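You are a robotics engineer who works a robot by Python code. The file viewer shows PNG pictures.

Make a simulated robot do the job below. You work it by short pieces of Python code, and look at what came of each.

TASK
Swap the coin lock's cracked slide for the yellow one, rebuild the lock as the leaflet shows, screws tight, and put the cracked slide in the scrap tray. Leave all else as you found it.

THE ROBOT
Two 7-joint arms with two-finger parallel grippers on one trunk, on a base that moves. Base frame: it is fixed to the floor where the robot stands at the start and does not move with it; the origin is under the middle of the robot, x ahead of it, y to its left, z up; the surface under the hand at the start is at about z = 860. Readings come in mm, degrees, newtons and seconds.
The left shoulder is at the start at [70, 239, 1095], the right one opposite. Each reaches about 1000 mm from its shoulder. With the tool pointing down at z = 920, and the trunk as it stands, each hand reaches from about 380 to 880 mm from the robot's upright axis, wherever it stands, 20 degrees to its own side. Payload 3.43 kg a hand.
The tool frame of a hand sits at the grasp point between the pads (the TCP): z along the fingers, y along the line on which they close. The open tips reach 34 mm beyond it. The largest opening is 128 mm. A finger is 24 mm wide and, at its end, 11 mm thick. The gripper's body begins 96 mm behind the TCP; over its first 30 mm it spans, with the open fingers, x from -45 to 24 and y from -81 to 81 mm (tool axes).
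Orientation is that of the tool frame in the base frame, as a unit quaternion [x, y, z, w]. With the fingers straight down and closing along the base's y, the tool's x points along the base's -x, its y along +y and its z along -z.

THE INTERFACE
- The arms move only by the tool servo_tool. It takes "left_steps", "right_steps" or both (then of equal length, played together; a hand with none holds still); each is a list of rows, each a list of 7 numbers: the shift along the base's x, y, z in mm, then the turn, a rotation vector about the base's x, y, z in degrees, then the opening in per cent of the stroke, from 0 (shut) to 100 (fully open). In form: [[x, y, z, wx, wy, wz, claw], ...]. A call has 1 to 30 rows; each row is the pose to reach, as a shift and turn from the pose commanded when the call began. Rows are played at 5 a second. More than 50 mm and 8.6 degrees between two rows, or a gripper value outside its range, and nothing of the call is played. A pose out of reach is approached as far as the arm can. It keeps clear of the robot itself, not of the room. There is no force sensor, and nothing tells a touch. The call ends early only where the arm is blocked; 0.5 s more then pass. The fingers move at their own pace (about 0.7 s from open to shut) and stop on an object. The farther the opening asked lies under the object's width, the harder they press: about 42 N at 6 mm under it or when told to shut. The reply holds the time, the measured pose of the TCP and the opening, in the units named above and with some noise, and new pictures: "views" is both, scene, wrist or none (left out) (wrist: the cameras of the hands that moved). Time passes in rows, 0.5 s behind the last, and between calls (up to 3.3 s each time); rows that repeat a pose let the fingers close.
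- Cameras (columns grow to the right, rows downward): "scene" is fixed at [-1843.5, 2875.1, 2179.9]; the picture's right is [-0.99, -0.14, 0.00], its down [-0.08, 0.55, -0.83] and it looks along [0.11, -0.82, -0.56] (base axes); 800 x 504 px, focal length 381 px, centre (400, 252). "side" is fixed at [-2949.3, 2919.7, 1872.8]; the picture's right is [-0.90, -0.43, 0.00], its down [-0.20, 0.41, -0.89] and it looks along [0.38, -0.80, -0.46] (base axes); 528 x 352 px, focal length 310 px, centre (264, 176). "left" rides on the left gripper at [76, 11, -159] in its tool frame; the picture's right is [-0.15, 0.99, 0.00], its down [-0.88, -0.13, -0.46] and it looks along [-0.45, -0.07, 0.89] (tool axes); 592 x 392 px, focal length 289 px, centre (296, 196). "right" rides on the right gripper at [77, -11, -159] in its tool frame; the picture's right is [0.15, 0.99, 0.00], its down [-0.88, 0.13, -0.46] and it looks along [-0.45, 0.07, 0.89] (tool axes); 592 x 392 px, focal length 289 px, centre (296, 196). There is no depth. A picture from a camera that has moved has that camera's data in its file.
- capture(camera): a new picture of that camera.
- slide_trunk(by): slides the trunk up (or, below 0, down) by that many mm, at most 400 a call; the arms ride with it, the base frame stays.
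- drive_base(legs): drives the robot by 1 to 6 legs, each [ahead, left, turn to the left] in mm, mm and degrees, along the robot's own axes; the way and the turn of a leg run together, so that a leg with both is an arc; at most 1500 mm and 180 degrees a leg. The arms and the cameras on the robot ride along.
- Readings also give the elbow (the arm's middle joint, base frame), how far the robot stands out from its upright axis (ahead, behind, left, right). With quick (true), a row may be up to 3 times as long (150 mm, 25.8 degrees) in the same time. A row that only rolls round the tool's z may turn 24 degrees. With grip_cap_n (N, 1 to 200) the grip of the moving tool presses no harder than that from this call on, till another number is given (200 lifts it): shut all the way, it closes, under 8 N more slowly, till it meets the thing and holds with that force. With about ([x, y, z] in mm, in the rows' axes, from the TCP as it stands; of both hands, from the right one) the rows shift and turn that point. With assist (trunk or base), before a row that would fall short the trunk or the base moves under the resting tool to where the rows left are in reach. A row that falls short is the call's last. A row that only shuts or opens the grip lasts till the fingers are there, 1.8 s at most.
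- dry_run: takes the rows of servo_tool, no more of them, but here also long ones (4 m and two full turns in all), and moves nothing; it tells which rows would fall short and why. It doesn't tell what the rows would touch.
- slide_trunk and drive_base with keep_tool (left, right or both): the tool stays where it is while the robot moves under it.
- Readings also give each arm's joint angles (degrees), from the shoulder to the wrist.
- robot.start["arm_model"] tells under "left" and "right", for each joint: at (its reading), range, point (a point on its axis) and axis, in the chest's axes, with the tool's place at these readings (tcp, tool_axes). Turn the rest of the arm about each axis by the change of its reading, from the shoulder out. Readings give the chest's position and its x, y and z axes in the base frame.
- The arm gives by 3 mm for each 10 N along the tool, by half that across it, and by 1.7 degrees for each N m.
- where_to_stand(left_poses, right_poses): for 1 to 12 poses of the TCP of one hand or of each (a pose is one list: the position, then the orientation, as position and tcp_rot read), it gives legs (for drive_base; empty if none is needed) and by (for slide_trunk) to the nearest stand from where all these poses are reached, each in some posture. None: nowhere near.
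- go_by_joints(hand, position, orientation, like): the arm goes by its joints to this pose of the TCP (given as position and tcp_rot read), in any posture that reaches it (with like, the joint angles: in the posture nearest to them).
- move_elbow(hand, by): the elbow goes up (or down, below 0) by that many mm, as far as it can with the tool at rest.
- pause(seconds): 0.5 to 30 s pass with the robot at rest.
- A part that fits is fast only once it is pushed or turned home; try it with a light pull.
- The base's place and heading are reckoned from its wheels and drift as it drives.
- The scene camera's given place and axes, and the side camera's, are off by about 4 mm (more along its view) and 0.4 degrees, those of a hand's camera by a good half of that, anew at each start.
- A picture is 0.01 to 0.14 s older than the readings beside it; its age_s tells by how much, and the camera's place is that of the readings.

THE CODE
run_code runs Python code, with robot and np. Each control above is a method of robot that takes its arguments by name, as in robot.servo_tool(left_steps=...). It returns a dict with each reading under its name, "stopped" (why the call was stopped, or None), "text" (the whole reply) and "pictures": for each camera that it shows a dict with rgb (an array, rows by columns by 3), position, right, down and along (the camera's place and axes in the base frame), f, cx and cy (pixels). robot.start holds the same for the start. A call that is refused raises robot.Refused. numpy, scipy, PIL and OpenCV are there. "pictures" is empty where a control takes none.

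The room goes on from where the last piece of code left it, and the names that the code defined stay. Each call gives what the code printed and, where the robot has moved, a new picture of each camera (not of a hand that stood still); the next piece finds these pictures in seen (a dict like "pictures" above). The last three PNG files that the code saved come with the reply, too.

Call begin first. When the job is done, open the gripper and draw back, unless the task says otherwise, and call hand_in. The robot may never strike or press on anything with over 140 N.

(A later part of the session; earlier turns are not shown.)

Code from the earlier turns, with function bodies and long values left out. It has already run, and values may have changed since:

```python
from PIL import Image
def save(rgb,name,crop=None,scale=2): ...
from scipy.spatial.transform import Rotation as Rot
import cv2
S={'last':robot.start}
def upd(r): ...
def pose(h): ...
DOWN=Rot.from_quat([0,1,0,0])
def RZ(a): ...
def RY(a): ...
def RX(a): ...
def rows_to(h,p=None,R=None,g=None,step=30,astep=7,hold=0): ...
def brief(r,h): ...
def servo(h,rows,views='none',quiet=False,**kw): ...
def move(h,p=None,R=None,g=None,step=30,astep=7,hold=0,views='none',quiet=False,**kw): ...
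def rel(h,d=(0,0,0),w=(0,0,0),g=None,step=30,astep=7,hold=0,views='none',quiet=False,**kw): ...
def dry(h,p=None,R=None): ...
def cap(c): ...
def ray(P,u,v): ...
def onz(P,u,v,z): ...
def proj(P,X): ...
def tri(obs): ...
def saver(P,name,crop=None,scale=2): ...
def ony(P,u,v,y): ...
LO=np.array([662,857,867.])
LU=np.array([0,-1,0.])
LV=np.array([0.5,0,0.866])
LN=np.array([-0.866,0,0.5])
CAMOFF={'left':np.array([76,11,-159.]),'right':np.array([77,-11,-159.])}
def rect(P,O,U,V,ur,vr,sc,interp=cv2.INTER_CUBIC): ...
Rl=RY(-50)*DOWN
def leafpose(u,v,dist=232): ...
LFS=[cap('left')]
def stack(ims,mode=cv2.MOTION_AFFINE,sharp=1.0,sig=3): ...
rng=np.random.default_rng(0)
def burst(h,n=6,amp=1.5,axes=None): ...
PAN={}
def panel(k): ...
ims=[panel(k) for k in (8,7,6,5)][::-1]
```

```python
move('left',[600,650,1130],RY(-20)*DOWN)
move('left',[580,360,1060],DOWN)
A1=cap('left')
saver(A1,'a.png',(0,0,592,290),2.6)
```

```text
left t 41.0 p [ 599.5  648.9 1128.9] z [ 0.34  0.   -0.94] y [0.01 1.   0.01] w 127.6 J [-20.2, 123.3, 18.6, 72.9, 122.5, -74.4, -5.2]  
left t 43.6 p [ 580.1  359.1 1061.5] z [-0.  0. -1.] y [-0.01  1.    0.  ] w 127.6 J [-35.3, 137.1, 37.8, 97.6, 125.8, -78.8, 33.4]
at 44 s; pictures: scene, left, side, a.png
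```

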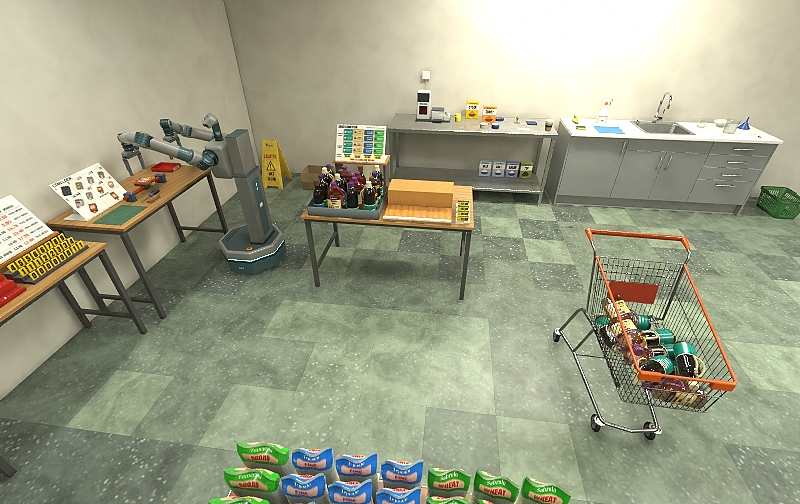

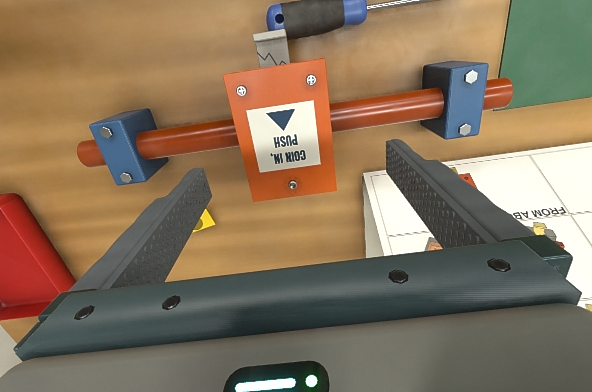

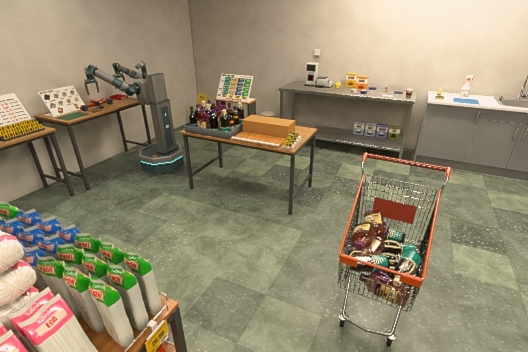

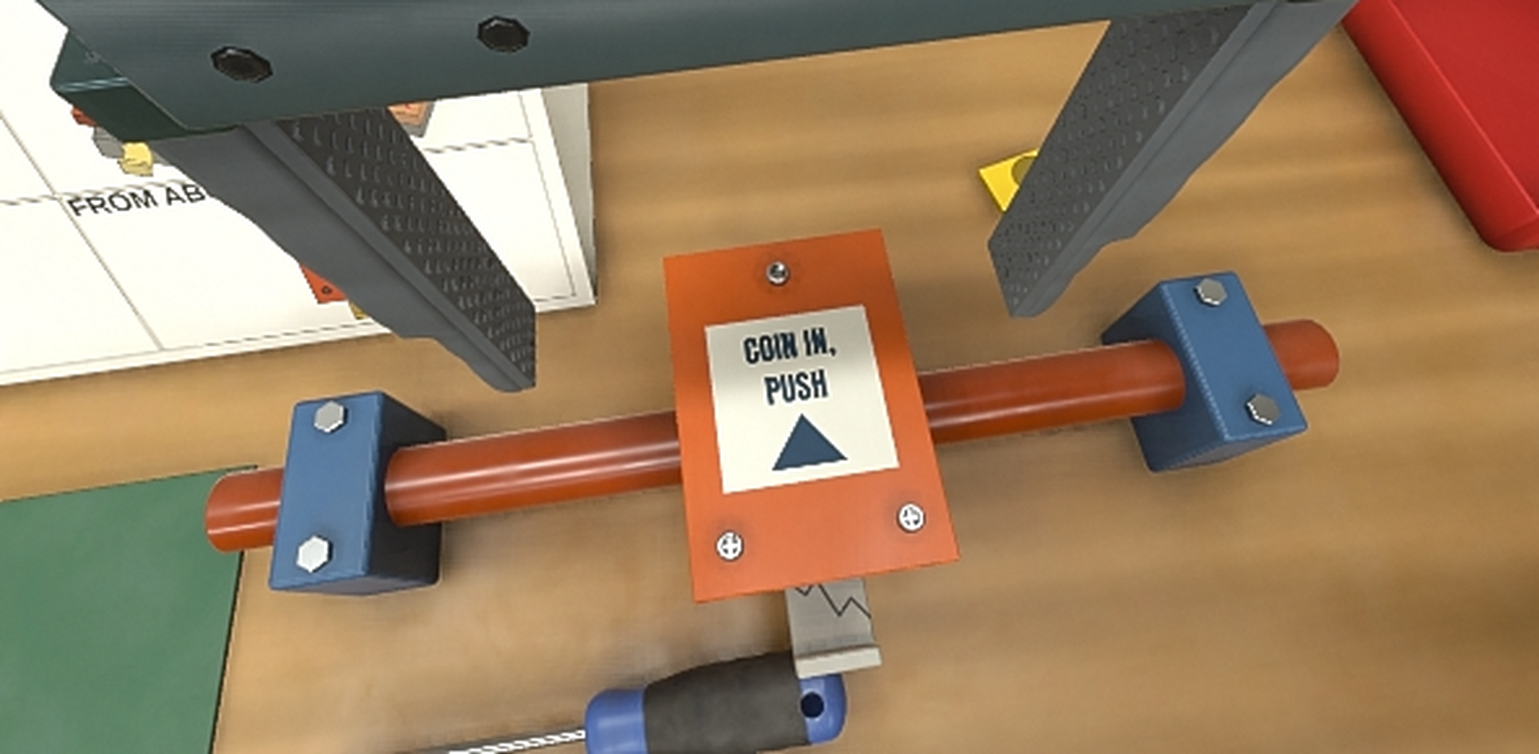

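```python
def camR(P): 
    M=np.column_stack([P['right'],P['down'],P['along']]); return Rot.from_matrix(M)
for i in range(8):
    r=robot.capture(camera='left');P=r['pictures']['left']
    if i==0: print(r.keys());print(r['text'])
    r2=upd(robot.pause(seconds=0.5))
    p,R=pose('left')
    print(P['position'],camR(P).as_rotvec(degrees=True),p,(R*DOWN.inv()).as_rotvec(degrees=True),r2['left_width'],r2['robot x, y, heading'],r2['chest position'],r2['left_joint angles'])
```

```text
dict_keys(['stopped', 'text', 'taken', 'pictures'])
taken
[ 503.5  369.7 1222. ] [119.17 103.43  24.9 ] [ 580.4  359.1 1061.3] [0.   0.11 0.34] 127.6 [0.4, -1.8, -0.1] [4.5, 2.4, 1092.6] [-35.3, 137.1, 37.8, 97.5, 125.9, -78.8, 33.3]
[ 503.1  370.1 1221.1] [119.07 103.47  24.72] [ 580.3  359.2 1061.3] [0.   0.11 0.34] 127.6 [0.4, -1.8, -0.1] [4.5, 2.4, 1092.6] [-35.3, 137.1, 37.7, 97.5, 125.9, -78.8, 33.3]
[ 503.   370.2 1221. ] [119.06 103.47  24.73] [ 580.3  359.2 1061.3] [0.   0.11 0.34] 127.6 [0.4, -1.8, -0.1] [4.4, 2.4, 1092.6] [-35.3, 137.1, 37.7, 97.5, 125.9, -78.8, 33.3]
[ 503.   370.2 1221.1] [119.06 103.47  24.73] [ 580.3  359.2 1061.3] [0.   0.11 0.34] 127.6 [0.4, -1.8, -0.1] [4.4, 2.4, 1092.6] [-35.3, 137.1, 37.7, 97.5, 125.9, -78.8, 33.3]
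[ 503.   370.2 1221.1] [119.06 103.47  24.73] [ 580.3  359.2 1061.3] [0.   0.11 0.34] 127.6 [0.4, -1.8, -0.1] [4.4, 2.4, 1092.6] [-35.3, 137.1, 37.7, 97.5, 125.9, -78.8, 33.3]
[ 503.   370.2 1221.1] [119.07 103.47  24.73] [ 580.3  359.2 1061.3] [0.   0.11 0.34] 127.6 [0.4, -1.8, -0.1] [4.4, 2.4, 1092.6] [-35.3, 137.1, 37.7, 97.5, 125.9, -78.8, 33.3]
[ 503.   370.2 1221.1] [119.07 103.47  24.73] [ 580.3  359.2 1061.3] [0.   0.11 0.34] 127.6 [0.4, -1.8, -0.1] [4.4, 2.4, 1092.6] [-35.3, 137.1, 37.7, 97.5, 125.9, -78.8, 33.3]
[ 503.   370.2 1221.1] [119.07 103.47  24.73] [ 580.3  359.2 1061.3] [0.   0.11 0.34] 127.6 [0.4, -1.8, -0.1] [4.4, 2.4, 1092.6] [-35.3, 137.1, 37.7, 97.5, 125.9, -78.8, 33.3]
at 48 s; pictures: scene, side
```

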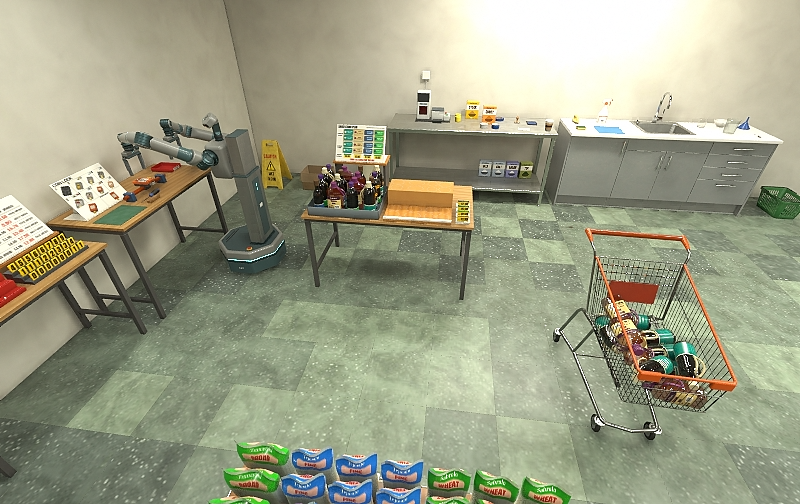

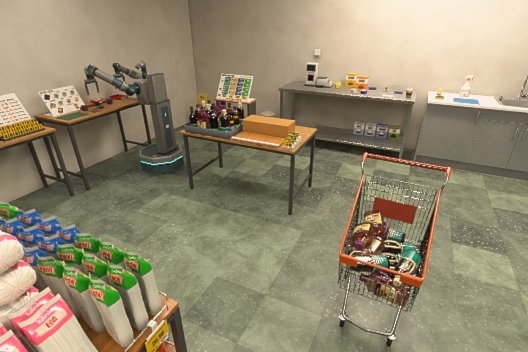

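```python
def cap(c):
    return robot.capture(camera=c)['pictures'][c]
move('left',[500,400,1120],DOWN)
r=upd(robot.slide_trunk(by=100));print(r['text'])
r=upd(robot.drive_base(legs=[[0,300,0]]));print(r['text'])
```

```text
left t 49.0 p [ 501.5  399.6 1119. ] z [ 0. -0. -1.] y [ 0.  1. -0.] w 127.6 J [-21.5, 129.0, 35.2, 104.5, 126.4, -87.8, 32.9]  
time_s: 50.9
left_position: [500.3, 399.9, 1217.5]
left_tcp_rot: [0.001, 1.0, -0.001, 0.0]
left_width: 127.6
left_joint angles: [-22.0, 128.5, 36.1, 104.7, 126.0, -88.4, 33.4]
left_elbow: [199.8, 562.6, 1447.0]
right_position: [438.1, 64.2, 1188.5]
right_tcp_rot: [0.001, 1.0, -0.001, -0.002]
right_width: 127.9
right_joint angles: [98.8, 3.2, -61.7, 104.2, -73.1, 115.1, -73.0]
right_elbow: [495.8, -233.7, 1278.5]
trunk travel left (down, up): [-675.0, 265.0]
robot x, y, heading: [0.4, -1.8, -0.1]
stands out: [568.0, 299.0, 654.0, 312.0]
chest position: [5.7, 3.1, 1195.1]
chest axes: [[1.0, 0.0, -0.0038], [0.0, 1.0, -0.0019], [0.0038, 0.0019, 1.0]]
time_s: 53.5
left_position: [499.1, 704.7, 1218.0]
left_tcp_rot: [0.0, 1.0, -0.002, 0.001]
left_width: 127.6
left_joint angles: [-22.0, 128.5, 36.1, 104.6, 126.0, -88.5, 33.4]
left_elbow: [200.1, 864.2, 1446.4]
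right_position: [437.4, 369.2, 1188.9]
right_tcp_rot: [-0.002, 1.0, -0.001, 0.0]
right_width: 127.9
right_joint angles: [98.8, 3.1, -61.7, 104.2, -73.0, 115.1, -72.9]
right_elbow: [492.6, 70.3, 1277.4]
trunk travel left (down, up): [-675.0, 265.0]
robot x, y, heading: [4.2, 305.1, 0.1]
stands out: [568.0, 299.0, 655.0, 311.0]
chest position: [4.1, 305.2, 1194.3]
chest axes: [[1.0, 0.0025, -0.0036], [-0.0025, 1.0, -0.0029], [0.0036, 0.0029, 1.0]]
at 54 s; pictures: scene, right, left, side
```

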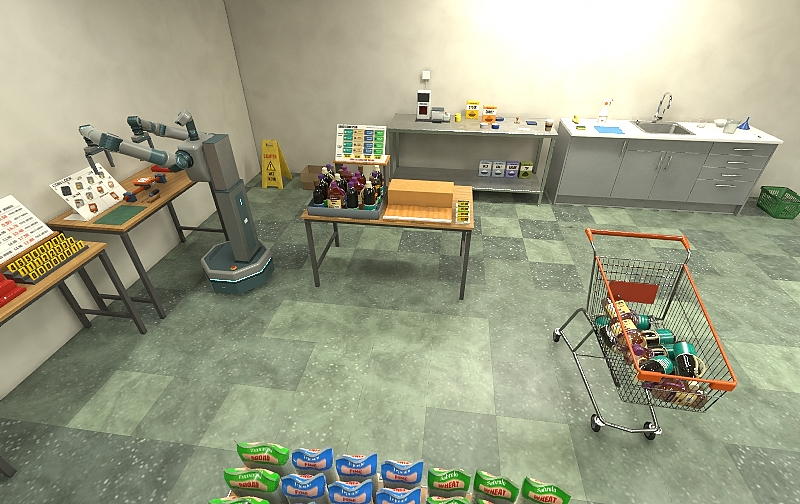

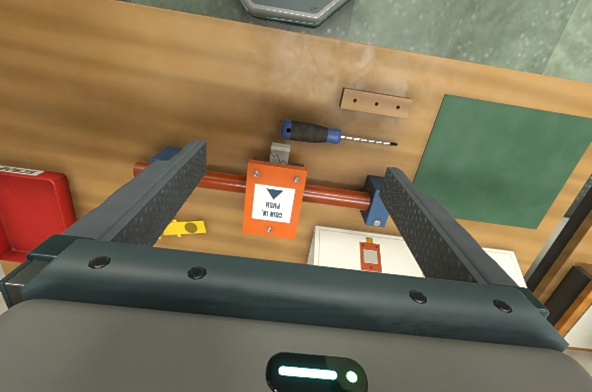

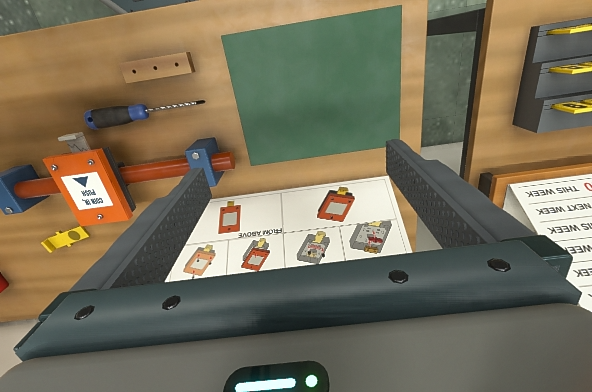

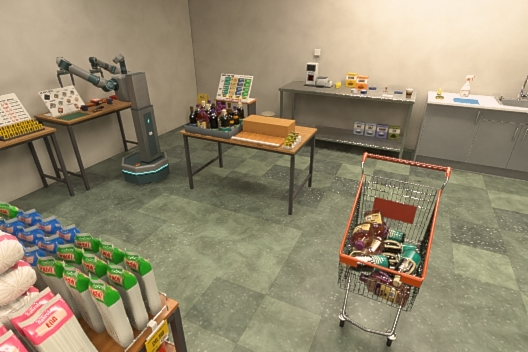

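```python
def snap(h,settle=0.5):
    if settle: upd(robot.pause(seconds=settle))
    P=dict(cap(h)); P['tp'],P['tR']=pose(h); P['h']=h
    P['pos0']=np.array(P['position']);P['R0']=camR(P)
    return P
VR=[]
def view(h,p,R,lst,**kw):
    move(h,p,R,**kw);P=snap(h);lst.append(P);return P
view('right',[560,350,1060],DOWN,VR)
view('right',[540,400,1040],RZ(45)*DOWN,VR)
view('right',[540,380,1040],RZ(85)*DOWN,VR)
view('right',[520,420,1030],DOWN,VR)
view('right',[540,360,1040],RZ(-60)*DOWN,VR)
view('right',[540,360,1040],RZ(-120)*DOWN,VR)
view('right',[520,380,1040],RZ(-180)*DOWN,VR)
view('right',[520,400,1040],RZ(-225)*DOWN,VR)
def sheet(Ps,name,n=2,crop=(0,270)):
    ims=[np.asarray(P['rgb'])[crop[0]:crop[1]] for P in Ps]
    while len(ims)%n: ims.append(ims[0]*0)
    Image.fromarray(np.vstack([np.hstack(ims[i:i+n]) for i in range(0,len(ims),n)]).astype(np.uint8)).save(name)
sheet(VR,'a.png')
```

```text
right t 55.3 p [ 559.8  347.1 1060.2] z [-0. -0. -1.] y [-0.  1.  0.] w 127.9 J [99.1, 10.9, -86.1, 94.9, -80.7, 94.8, -95.3]  
right t 58.4 p [ 539.   403.1 1040.8] z [-0.   -0.01 -1.  ] y [-0.71  0.71 -0.  ] w 127.9 J [96.2, 3.8, -85.0, 92.3, -83.6, 95.3, -135.8]  
right t 60.7 p [ 540.9  378.6 1039. ] z [-0.01  0.01 -1.  ] y [-0.99  0.15  0.01] w 127.9 J [89.5, 6.2, -77.2, 95.4, -89.1, 102.1, -172.3]  
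right t 64.1 p [ 518.5  420.7 1031.7] z [-0.01 -0.01 -1.  ] y [ 0.01  1.   -0.01] w 127.9 J [92.5, 1.3, -82.4, 93.7, -86.9, 97.7, -86.8]  
right t 67.0 p [ 541.7  360.6 1039.3] z [ 0. -0. -1.] y [0.86 0.5  0.  ] w 127.9 J [94.3, 9.2, -83.6, 97.7, -85.1, 96.7, -31.2]  
right t 69.9 p [ 539.3  361.7 1041.4] z [ 0. -0. -1.] y [ 0.86 -0.51  0.  ] w 127.9 J [95.7, 9.4, -85.1, 98.0, -84.0, 95.0, 29.6]  
right t 72.6 p [ 520.3  379.4 1038.4] z [-0.   -0.01 -1.  ] y [ 0.   -1.    0.01] w 127.9 J [97.4, 7.2, -87.2, 98.9, -82.2, 92.7, 92.0]  
right t 75.0 p [ 519.   400.4 1042.3] z [ 0.01  0.   -1.  ] y [-0.71 -0.7  -0.01] w 127.9 J [99.7, 4.9, -89.7, 97.0, -80.9, 89.7, 137.4]
at 76 s; pictures: scene, right, side, a.png
```

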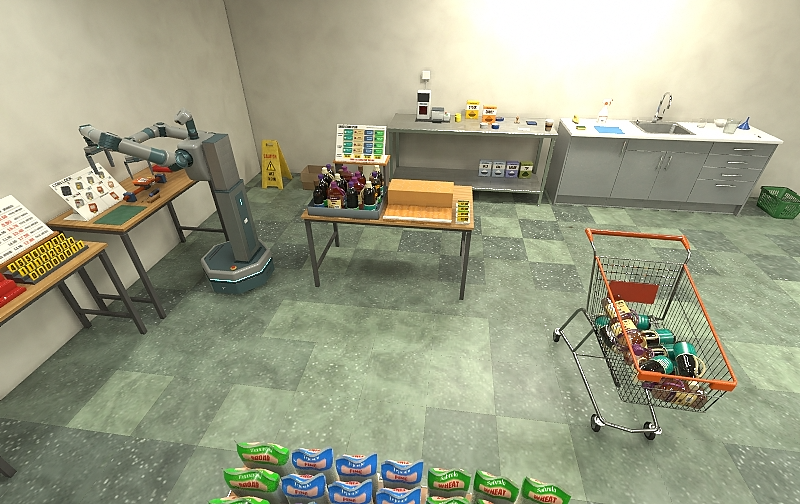

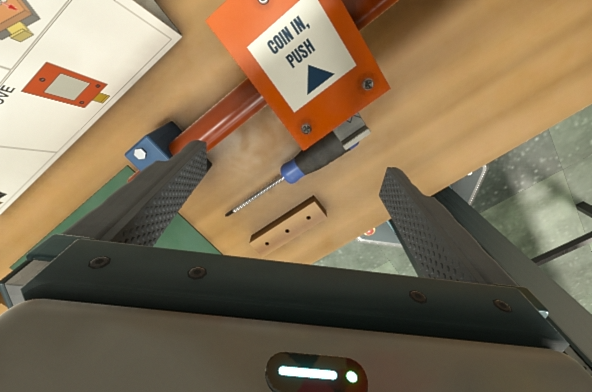

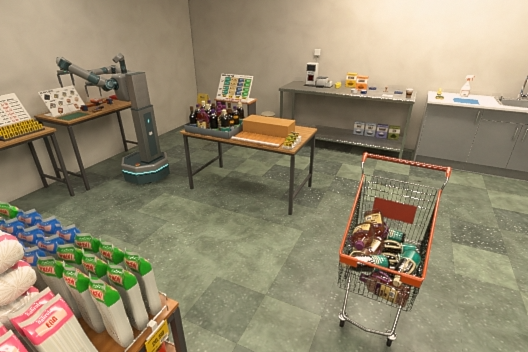

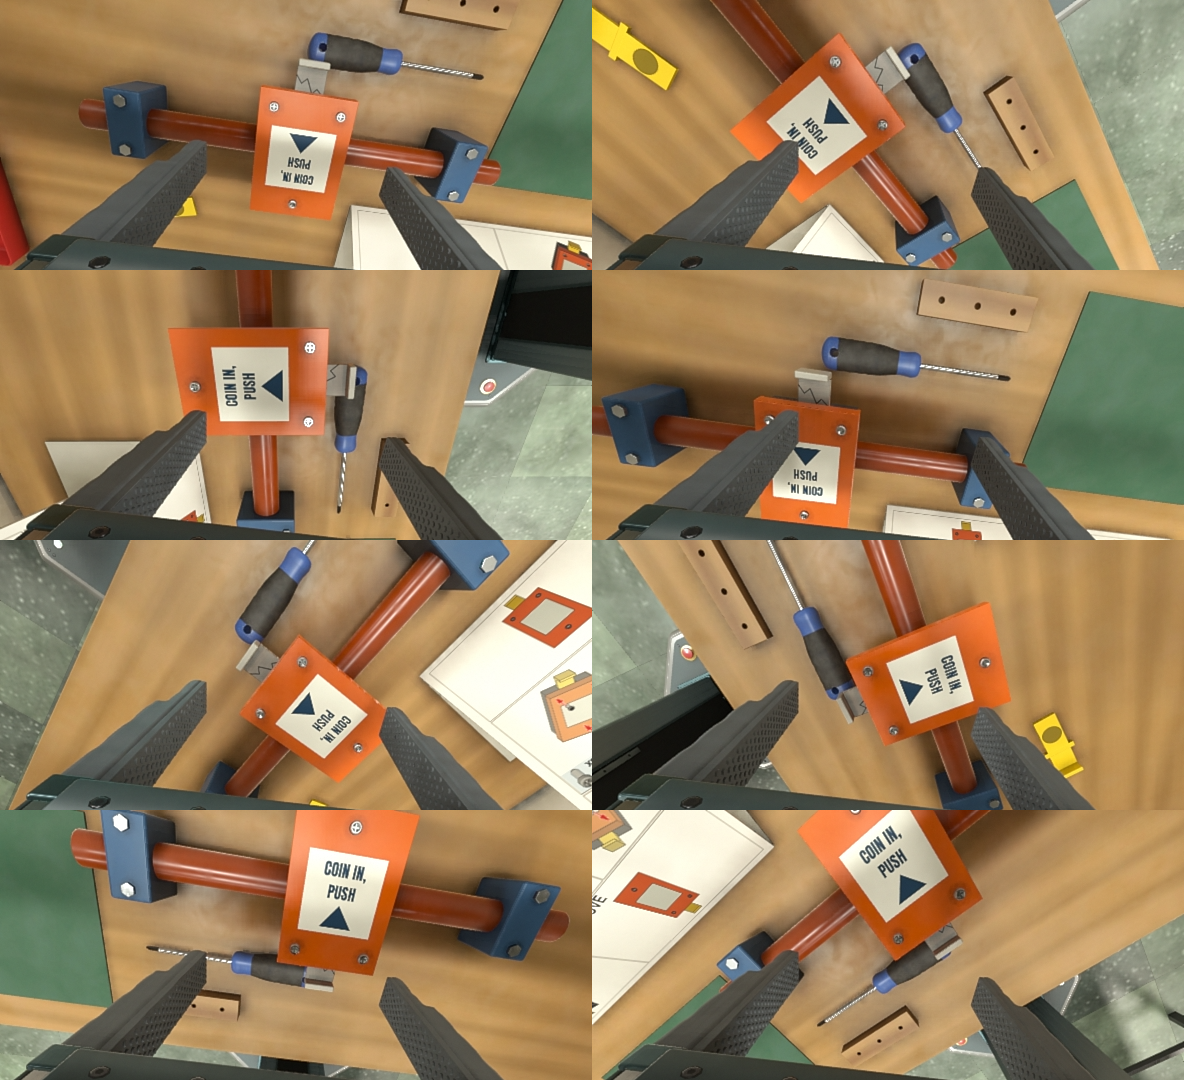

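```python
view('right',[520,400,1050],RZ(-120)*DOWN,VR,quiet=True)
view('right',[520,400,1050],RY(20)*DOWN,VR)
view('right',[520,380,1050],RY(-25)*DOWN,VR)
view('right',[520,400,1050],RX(25)*DOWN,VR)
view('right',[520,360,1050],RX(-20)*DOWN,VR)
view('right',[460,470,1000],DOWN,VR)
move('right',[460,400,1100],DOWN)
move('right',[450,0,1150],DOWN)
VL=[]
view('left',[500,500,1100],DOWN,VL)
view('left',[560,350,1040],DOWN,VL)
view('left',[540,380,1040],RZ(60)*DOWN,VL)
view('left',[540,380,1040],RZ(120)*DOWN,VL)
sheet(VR[8:]+VL,'a.png')
```

```text
right t 83.9 p [ 519.6  399.  1049.3] z [-0.35  0.   -0.94] y [-0.    1.    0.01] w 127.9 J [93.5, 2.7, -83.4, 80.9, -67.5, 100.4, -98.5]  
right t 86.3 p [ 520.2  380.7 1050.3] z [ 0.42  0.   -0.91] y [-0.  1.  0.] w 127.9 J [103.0, 6.2, -92.8, 115.2, -102.7, 91.3, -70.9]  
right t 88.5 p [ 520.   397.2 1050.6] z [-0.    0.42 -0.91] y [0.01 0.91 0.42] w 127.9 J [90.0, 17.5, -79.9, 108.1, -87.4, 74.6, -88.7]  
right t 90.9 p [ 521.8  361.2 1050.4] z [ 0.   -0.34 -0.94] y [ 0.    0.94 -0.34] w 127.9 J [106.9, -1.7, -99.2, 90.6, -73.5, 100.6, -90.2]  
right t 93.1 p [459.4 470.4 997.8] z [-0.   -0.01 -1.  ] y [-0.    1.   -0.01] w 127.9 J [100.1, -5.3, -95.1, 96.9, -80.7, 83.2, -78.8]  
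right t 95.2 p [ 459.   401.6 1099.6] z [ 0. -0. -1.] y [-0.  1. -0.] w 127.9 J [108.1, 4.4, -88.3, 103.9, -72.1, 88.7, -80.5]  
right t 98.8 p [ 449.4   -0.  1150.7] z [ 0. -0. -1.] y [-0.  1. -0.] w 127.9 J [111.0, 59.5, -82.6, 124.3, -66.6, 104.4, -111.5]  
left t 101.7 p [ 500.   501.1 1099.6] z [ 0.  0. -1.] y [0. 1. 0.] w 127.6 J [-43.9, 143.2, 51.9, 119.5, 119.3, -68.8, 64.6]  
left t 103.4 p [ 527.4  430.9 1072.7] z [ 0. -0. -1.] y [ 0.  1. -0.] w 127.6 J [-66.2, 146.6, 76.5, 113.9, 108.1, -82.1, 76.7]  
left t 104.5 p [ 528.2  429.3 1069.7] z [-0.   -0.01 -1.  ] y [-0.05  1.   -0.01] w 127.6 J [-66.0, 146.5, 76.0, 113.9, 108.1, -81.1, 79.7]  
left t 105.7 p [ 528.3  427.3 1069.5] z [ 0.   -0.01 -1.  ] y [-0.18  0.98 -0.01] w 127.6 J [-65.7, 146.7, 75.7, 113.9, 108.2, -80.9, 86.7]
at 106 s; pictures: scene, right, left, side, a.png
```

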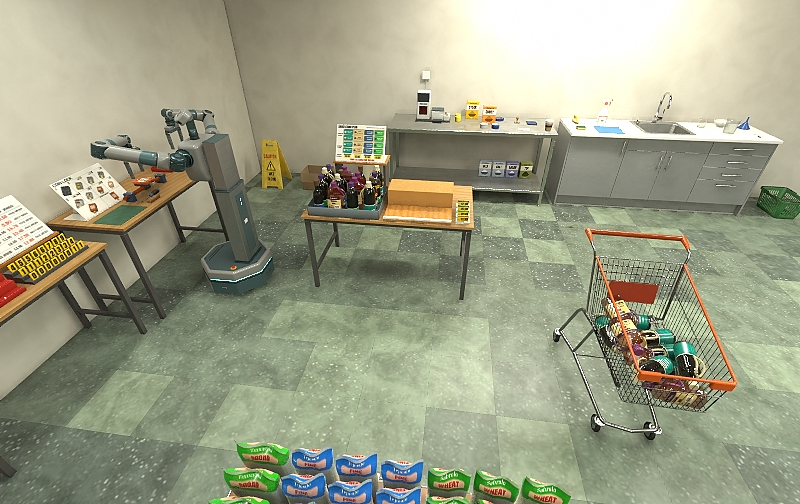

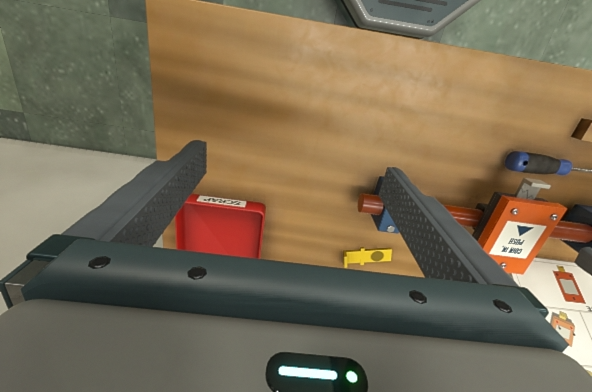

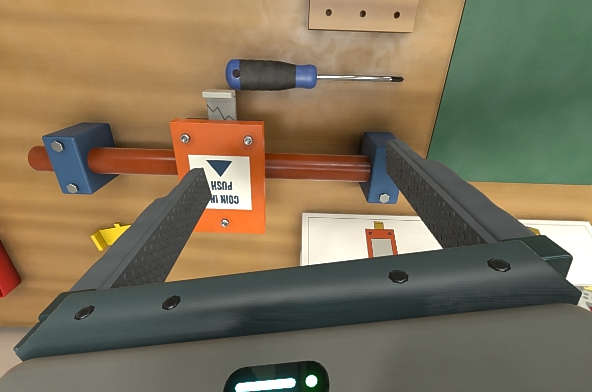

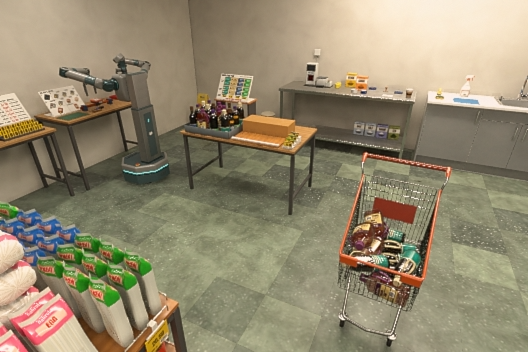

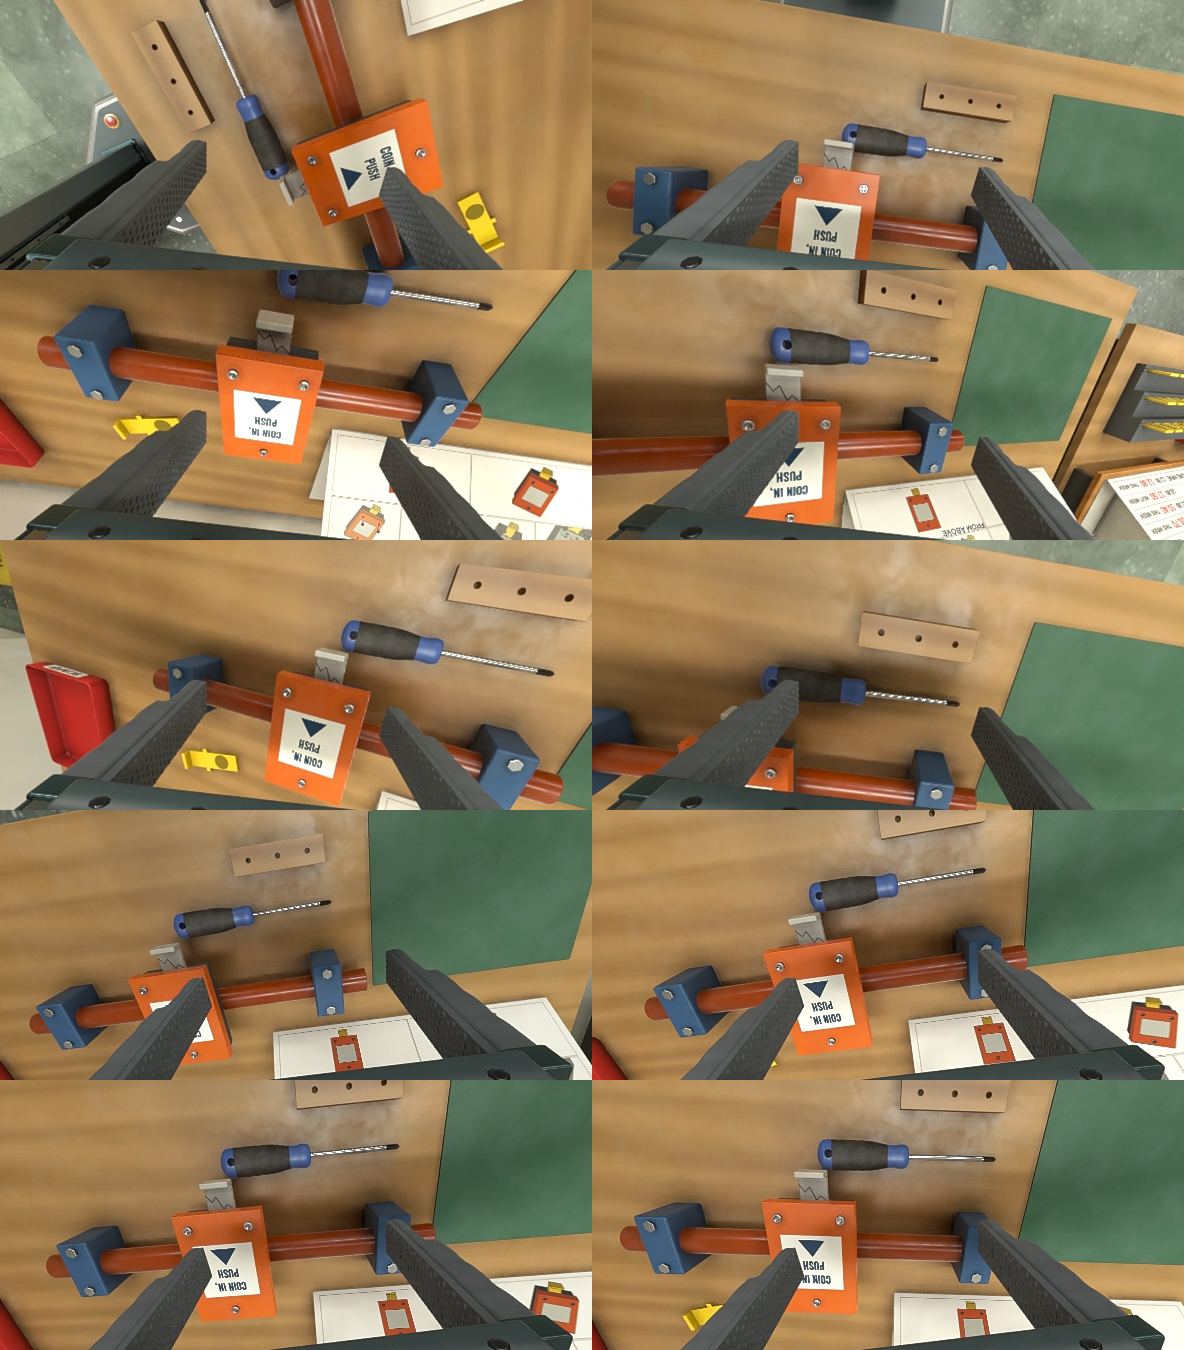

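```python
AM=robot.start['arm_model']
def fk(h,q,full=False):
    m=AM[h];R=np.eye(3);t=np.zeros(3);pts=[]
    for i in range(7):
        p=np.array(m['point'][i]);a=np.array(m['axis'][i]);a=a/np.linalg.norm(a)
        pts.append(R@p+t)
        Ri=Rot.from_rotvec(a*np.radians(q[i]-m['at'][i])).as_matrix()
        t=R@(p-Ri@p)+t;R=R@Ri
    tcp=R@np.array(m['tcp'])+t;Rt=R@np.array(m['tool_axes']).T
    C=np.array(S['last']['chest axes']).T;c=np.array(S['last']['chest position'])
    if full: return np.array([C@p+c for p in pts+[tcp]])
    return C@tcp+c,Rot.from_matrix(C@Rt)
from scipy.optimize import least_squares
def ik(h,p,R,q0,w=0.02):
    rg=np.array(AM[h]['range'])
    def f(q):
        a,B=fk(h,q);return np.r_[a-p,(B*R.inv()).as_rotvec(degrees=True)*3,w*(q-q0)]
    s=least_squares(f,np.clip(q0,rg[:,0]+1,rg[:,1]-1),bounds=(rg[:,0],rg[:,1]))
    return s.x,np.linalg.norm(s.fun[:6])
print(fk('left',S['last']['left_joint angles'])[0],pose('left')[0])
for q0 in ([98,10,80,100,80,95,80],[98,10,80,100,80,-95,80],[98,10,80,100,-100,-95,-80],[98,10,80,100,-100,95,-80]):
    q,e=ik('left',np.array([560,350,1050.]),DOWN,np.array(q0,float));print(q,e,fk('left',q,True)[3])
print(S['last']['text'])
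```

```text
[ 525.7   426.53 1070.97] [ 528.3  427.3 1069.5]
[124.19 -23.   147.    82.15  58.78  91.15 146.05] 132.7488538306054 [ 419.31  386.91 1401.27]
[  80.57   18.62  -63.07  103.38   86.28 -115.     81.67] 0.02012137567170527 [ 483.36  648.06 1145.63]
[ 124.21  -23.    147.     82.17 -121.22  -91.12  -33.97] 132.67683876449908 [ 419.25  386.91 1401.38]
[ 80.57  18.63 -63.08 103.38 -93.72 115.   -98.32] 0.019803505102092583 [ 483.36  648.08 1145.6 ]
time_s: 106.2
left_position: [528.3, 427.3, 1069.5]
left_tcp_rot: [-0.089, 0.996, -0.007, 0.001]
left_width: 127.6
left_joint angles: [-65.7, 146.7, 75.7, 113.9, 108.2, -80.9, 86.7]
left_elbow: [414.2, 749.4, 1347.2]
right_position: [448.9, -1.2, 1151.1]
right_tcp_rot: [-0.001, 1.0, -0.001, 0.002]
right_width: 127.9
right_joint angles: [111.2, 59.4, -82.5, 124.4, -66.3, 104.5, -111.3]
right_elbow: [299.3, -290.1, 1292.0]
trunk travel left (down, up): [-680.0, 260.0]
robot x, y, heading: [4.2, 305.0, 0.1]
stands out: [575.0, 299.0, 522.0, 665.0]
chest position: [5.6, 300.3, 1198.0]
chest axes: [[1.0, 0.0022, -0.0037], [-0.0022, 1.0, 0.0007], [0.0037, -0.0007, 1.0]]
at 106 s; pictures: none, as the robot has not moved
```

```python
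def brief(r,h):
    p,R=pose(h)
    extra=[l for l in r['text'].split('\n') if ':' not in l or l.split(':')[0] not in robot.start]
    print(h,'t',r.get('time_s'),'p',p,'z',np.round(R.apply([0,0,1]),3),'y',np.round(R.apply([0,1,0]),3),'w',r[h+'_width'],'J',r[h+'_joint angles'],r['stopped'] or '',extra or '')
move('left',[480,600,1200],DOWN)
move('left',[400,800,1250],DOWN)
q,e=ik('left',np.array([420,780,1250.]),DOWN,np.array([110,50,-80,110,110,-100,70.]));print(q,e,fk('left',q,True))
```

```text
left t 108.6 p [ 480.3  601.7 1198.1] z [ 0. -0. -1.] y [ 0.  1. -0.] w 127.6 J [-43.9, 126.3, 68.7, 114.9, 120.5, -94.5, 57.2]  ["left joints allow a turn about the tool's z of: [230.0, -130.0]"]
left t 111.5 p [ 399.6  797.9 1251.5] z [ 0. -0. -1.] y [ 0.  1. -0.] w 127.6 J [-9.4, 108.8, 40.8, 108.6, 119.2, -110.8, 32.4]  ["left joints allow a turn about the tool's z of: [200.0, -170.0]"]
[ 148.59   72.27 -114.36  107.47  116.68 -115.     37.34] 0.021396111842279353 [[  71.45  462.95 1201.14]
 [  71.3   539.05 1201.29]
 [  91.41  661.5  1234.87]
 [ 164.61  938.09 1330.42]
 [ 254.97  905.86 1389.26]
 [ 419.93  780.   1486.  ]
 [ 419.93  780.01 1431.  ]
 [ 420.01  779.99 1249.99]]
at 112 s; pictures: scene, left, side
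```

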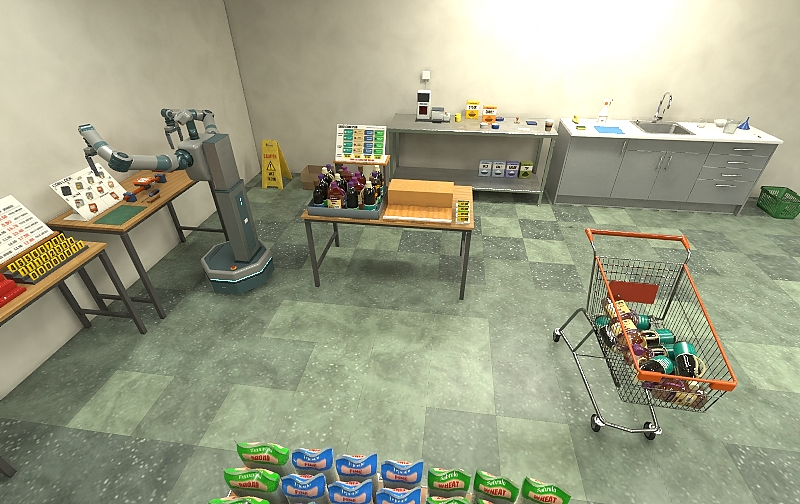

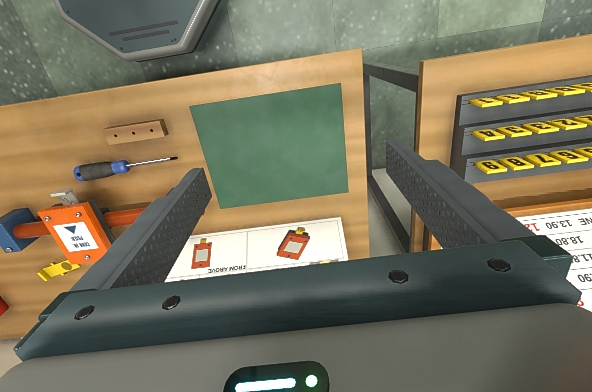

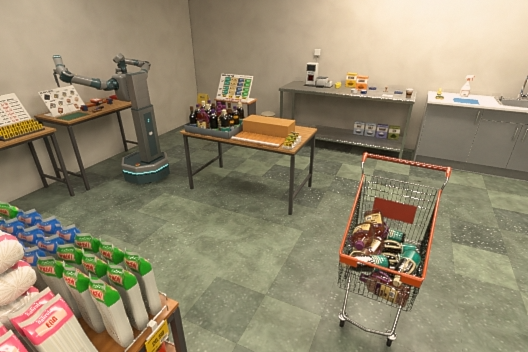

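```python
q0=np.array(S['last']['left_joint angles'])
q1,e=ik('left',np.array([460,700,1180.]),DOWN,np.array([115,45,-90,115,110,-100,60.]));print(q1,e)
for t in np.linspace(0,1,7):
    F=fk('left',q0+(q1-q0)*t,True);print(F[3],F[-1])
try:
    r=upd(robot.go_by_joints(hand='left',position=[460,700,1180],orientation=[0,1,0,0],like=[float(x) for x in q1]));brief(r,'left')
except robot.Refused as e: print(e)
```

```text
[ 118.13   67.94  -89.09  115.04  111.95 -109.43   50.89] 0.002407916216347355
[ 120.51  937.63 1353.94] [ 397.42  796.31 1253.85]
[  80.03  955.77 1305.53] [ 371.14  831.16 1220.43]
[  77.27  965.8  1250.88] [ 369.76  832.91 1179.06]
[ 108.45  967.   1211.21] [ 390.54  806.6  1148.53]
[ 159.37  959.6  1202.58] [ 420.42  764.77 1139.47]
[ 209.67  944.73 1231.33] [ 446.    723.93 1151.67]
[ 238.76  924.09 1292.52] [ 460.  700. 1180.]
left t 117.9 p [ 459.3  700.5 1179.6] z [-0. -0. -1.] y [-0.  1.  0.] w 127.6 J [117.4, 67.7, -87.2, 115.2, 112.5, -110.4, 51.9]
at 118 s; pictures: scene, left, side
```

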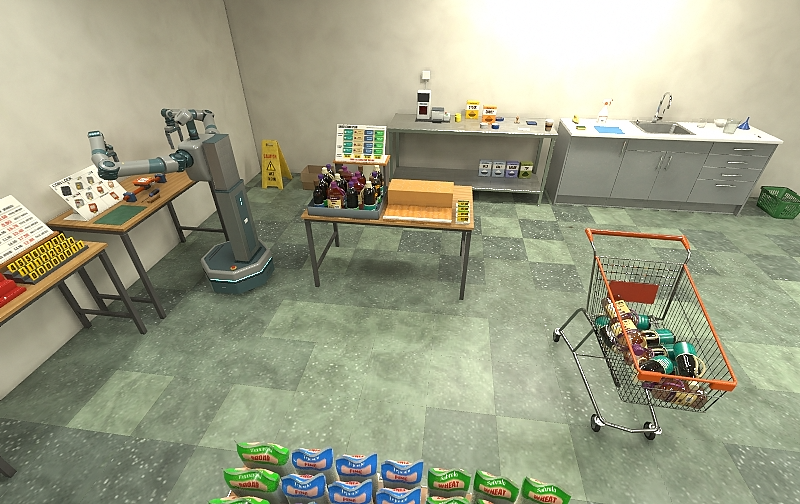

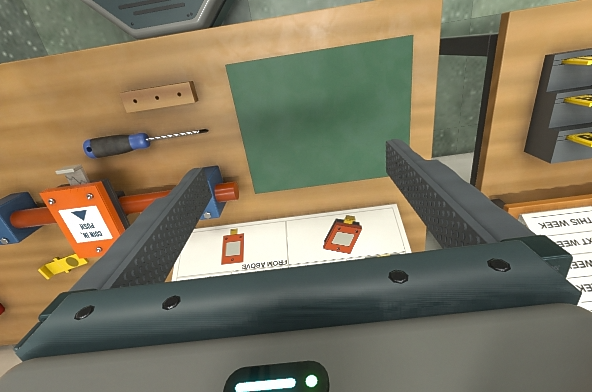

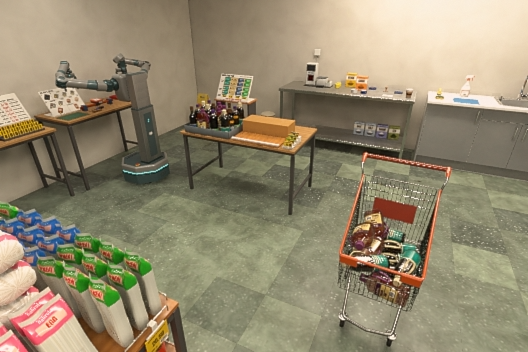

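```python
VL=[]
view('left',[500,500,1080],DOWN,VL)
view('left',[560,350,1040],DOWN,VL)
view('left',[540,380,1040],RZ(70)*DOWN,VL)
view('left',[520,400,1050],RY(-25)*DOWN,VL)
view('left',[520,400,1050],RY(20)*DOWN,VL)
view('left',[520,400,1050],RX(20)*DOWN,VL)
view('left',[520,380,1050],RX(-25)*DOWN,VL)
view('left',[540,360,1040],RZ(-60)*DOWN,VL)
view('left',[520,380,1040],RZ(-120)*DOWN,VL)
view('left',[530,370,1040],RZ(-180)*DOWN,VL)
sheet(VL,'a.png')
```

```text
left t 120.8 p [ 499.5  498.4 1080.3] z [ 0. -0. -1.] y [ 0.01  1.   -0.  ] w 127.6 J [107.5, 44.4, -92.2, 120.7, 105.5, -92.0, 75.9]  ["left joints allow a turn about the tool's z of: [250.0, -100.0]"]
left t 123.0 p [ 562.8  352.7 1040.3] z [-0.  0. -1.] y [-0.  1.  0.] w 127.6 J [101.9, 22.8, -94.0, 103.7, 100.8, -88.2, 80.4]  ["left joints allow a turn about the tool's z of: [250.0, -90.0]"]
left t 126.5 p [ 539.8  380.  1040. ] z [-0.  0. -1.] y [-0.94  0.34  0.  ] w 127.6 J [106.9, 26.9, -99.2, 109.9, 103.6, -83.8, 150.7]  ["left joints allow a turn about the tool's z of: [320.0, -20.0]"]
left t 129.8 p [ 518.5  400.6 1050.2] z [ 0.42 -0.   -0.91] y [-0.  1. -0.] w 127.6 J [110.9, 30.7, -101.6, 132.5, 77.7, -82.2, 103.1]  ["left joints allow a turn about the tool's z of: [280.0, -70.0]"]
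left t 132.3 p [ 519.2  400.3 1050.3] z [-0.34 -0.01 -0.94] y [-0.    1.   -0.01] w 127.6 J [104.3, 27.2, -98.7, 99.4, 121.0, -92.2, 70.5]  ["left joints allow a turn about the tool's z of: [250.0, -130.0]"]
left t 134.3 p [ 522.1  397.6 1049.4] z [-0.01  0.34 -0.94] y [0.   0.94 0.34] w 127.6 J [111.9, 18.1, -105.6, 108.5, 106.1, -95.9, 85.3]  ["left joints allow a turn about the tool's z of: [260.0, -110.0]"]
left t 136.7 p [ 519.5  382.1 1050.4] z [ 0.   -0.41 -0.91] y [-0.    0.91 -0.41] w 127.6 J [100.7, 41.6, -92.7, 118.7, 104.8, -66.0, 75.7]  ["left joints allow a turn about the tool's z of: [250.0, -100.0]"]
left t 139.8 p [ 539.9  359.5 1040.4] z [-0. -0. -1.] y [ 0.87  0.5  -0.  ] w 127.6 J [102.9, 24.7, -94.5, 108.6, 101.4, -86.9, 23.2]  ["left joints allow a turn about the tool's z of: [190.0, -180.0]"]
left t 142.7 p [ 521.7  380.  1040.2] z [-0.01  0.   -1.  ] y [ 0.87 -0.5  -0.01] w 127.6 J [100.4, 27.8, -90.9, 113.4, 100.0, -90.1, -34.5]  ["left joints allow a turn about the tool's z of: [140.0, -210.0]"]
left t 145.7 p [ 528.7  369.6 1039. ] z [-0. -0. -1.] y [-0. -1.  0.] w 127.6 J [98.5, 26.6, -87.9, 111.5, 99.2, -92.3, -94.9]  ["left joints allow a turn about the tool's z of: [70.0, -270.0]"]
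at 146 s; pictures: scene, left, side, a.png
```

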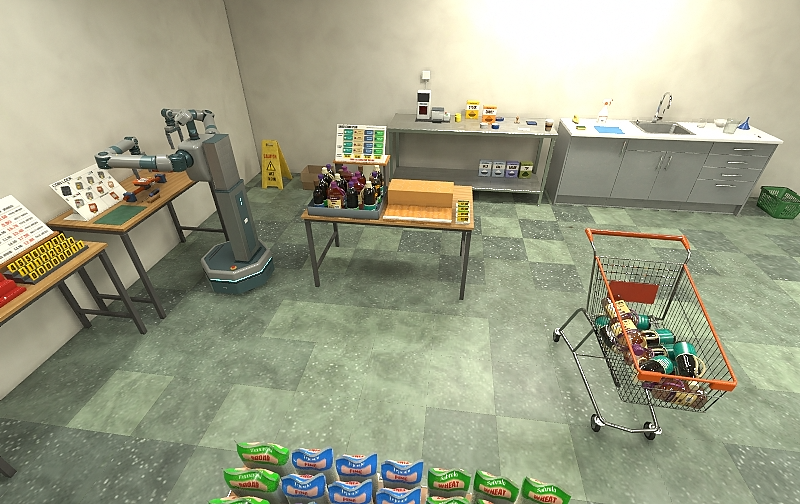

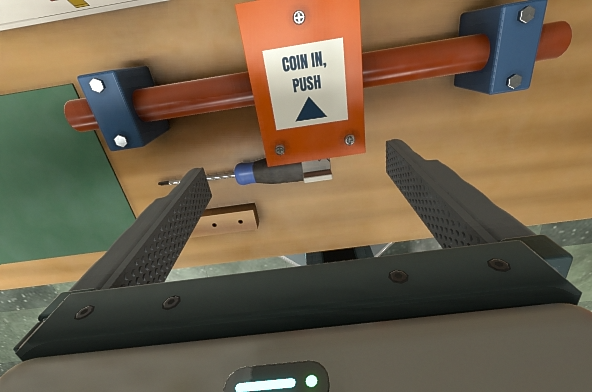

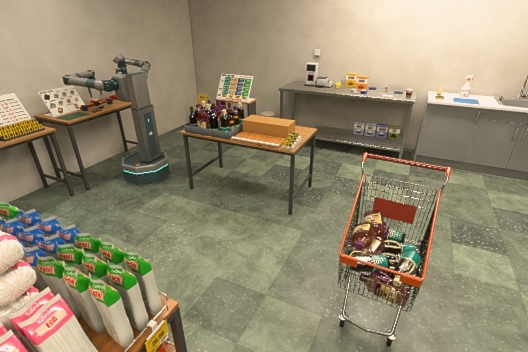

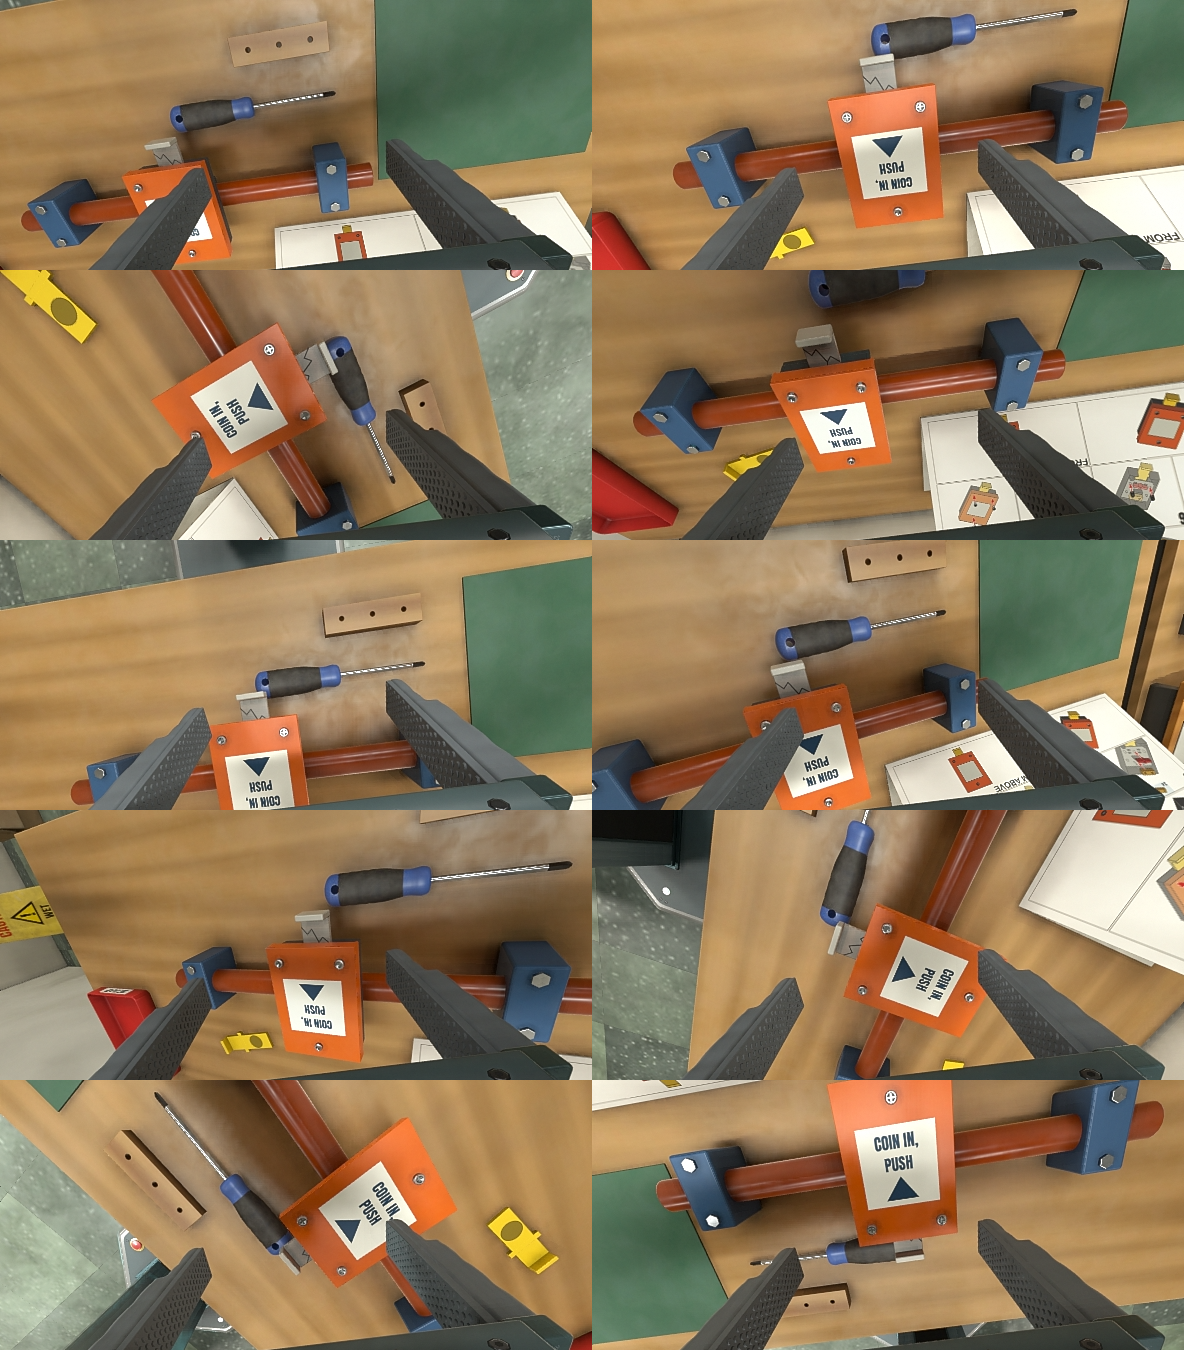

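```python
EX=np.array([1.,0,0]);EY=np.array([0,1.,0]);EZ=np.array([0,0,1.])
F={}
for n,a,b in [('l1',(271,122),(260,133)),('l2',(337,133),(330,123)),('l3',(324,196),(335,191)),('l4',(263,187),(272,198)),('tri',(302,142),(296,145))]:
    pass
z0=955.
for n,a in [('l1',(271,122)),('l2',(337,133)),('l3',(324,196)),('l4',(263,187)),('tri',(302,142))]: F[n]=a
print(tri([(VR[0],302,142),(VR[6],335,109),(VR[2],274,116),(VL[1],296,145)]))
print(tri([(VR[3],385,36),(VL[0],279,44),(VR[1],431,127),(VL[8],154,104)]))
print(tri([(VR[1],54,62),(VL[8],512,150),(VL[2],64,41)]))
print(tri([(VR[3],498,22),(VL[4],463,37),(VR[1],482,180),(VL[8],59,32)]))
for P in VR[:2]+VL[:2]:
    print(P['tR'].inv().apply(P['pos0']-P['tp']),(P['tR'].inv()*P['R0']).as_rotvec(degrees=True))
```

```text
(array([559.06, 352.7 , 955.86]), [array([ 1.7, -0.1]), array([1.9, 0.2]), array([-0.1, -1.5]), array([1.4, 0.1])])
(array([418.33, 491.44, 883.08]), [array([ 1.4, -2.4]), array([0.8, 1.9]), array([1. , 0.1]), array([2.1, 0.7])])
(array([704.79, 197.  , 866.12]), [array([-1.5, -0.8]), array([ 1.6, -0.1]), array([3.2, 0.7])])
(array([392.17, 597.33, 870.25]), [array([ 0.9, -0.8]), array([0.1, 1.2]), array([1.2, 0.2]), array([1.7, 0.7])])
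[  75.72  -10.35 -158.5 ] [-22.08 -19.27  79.83]
[  76.58  -12.14 -159.45] [-22.44 -19.22  80.04]
[  76.73   11.02 -160.23] [-19.9  -23.28  96.24]
[  76.27   12.12 -159.42] [-20.01 -23.17  96.36]
at 146 s; pictures: none, as the robot has not moved
```

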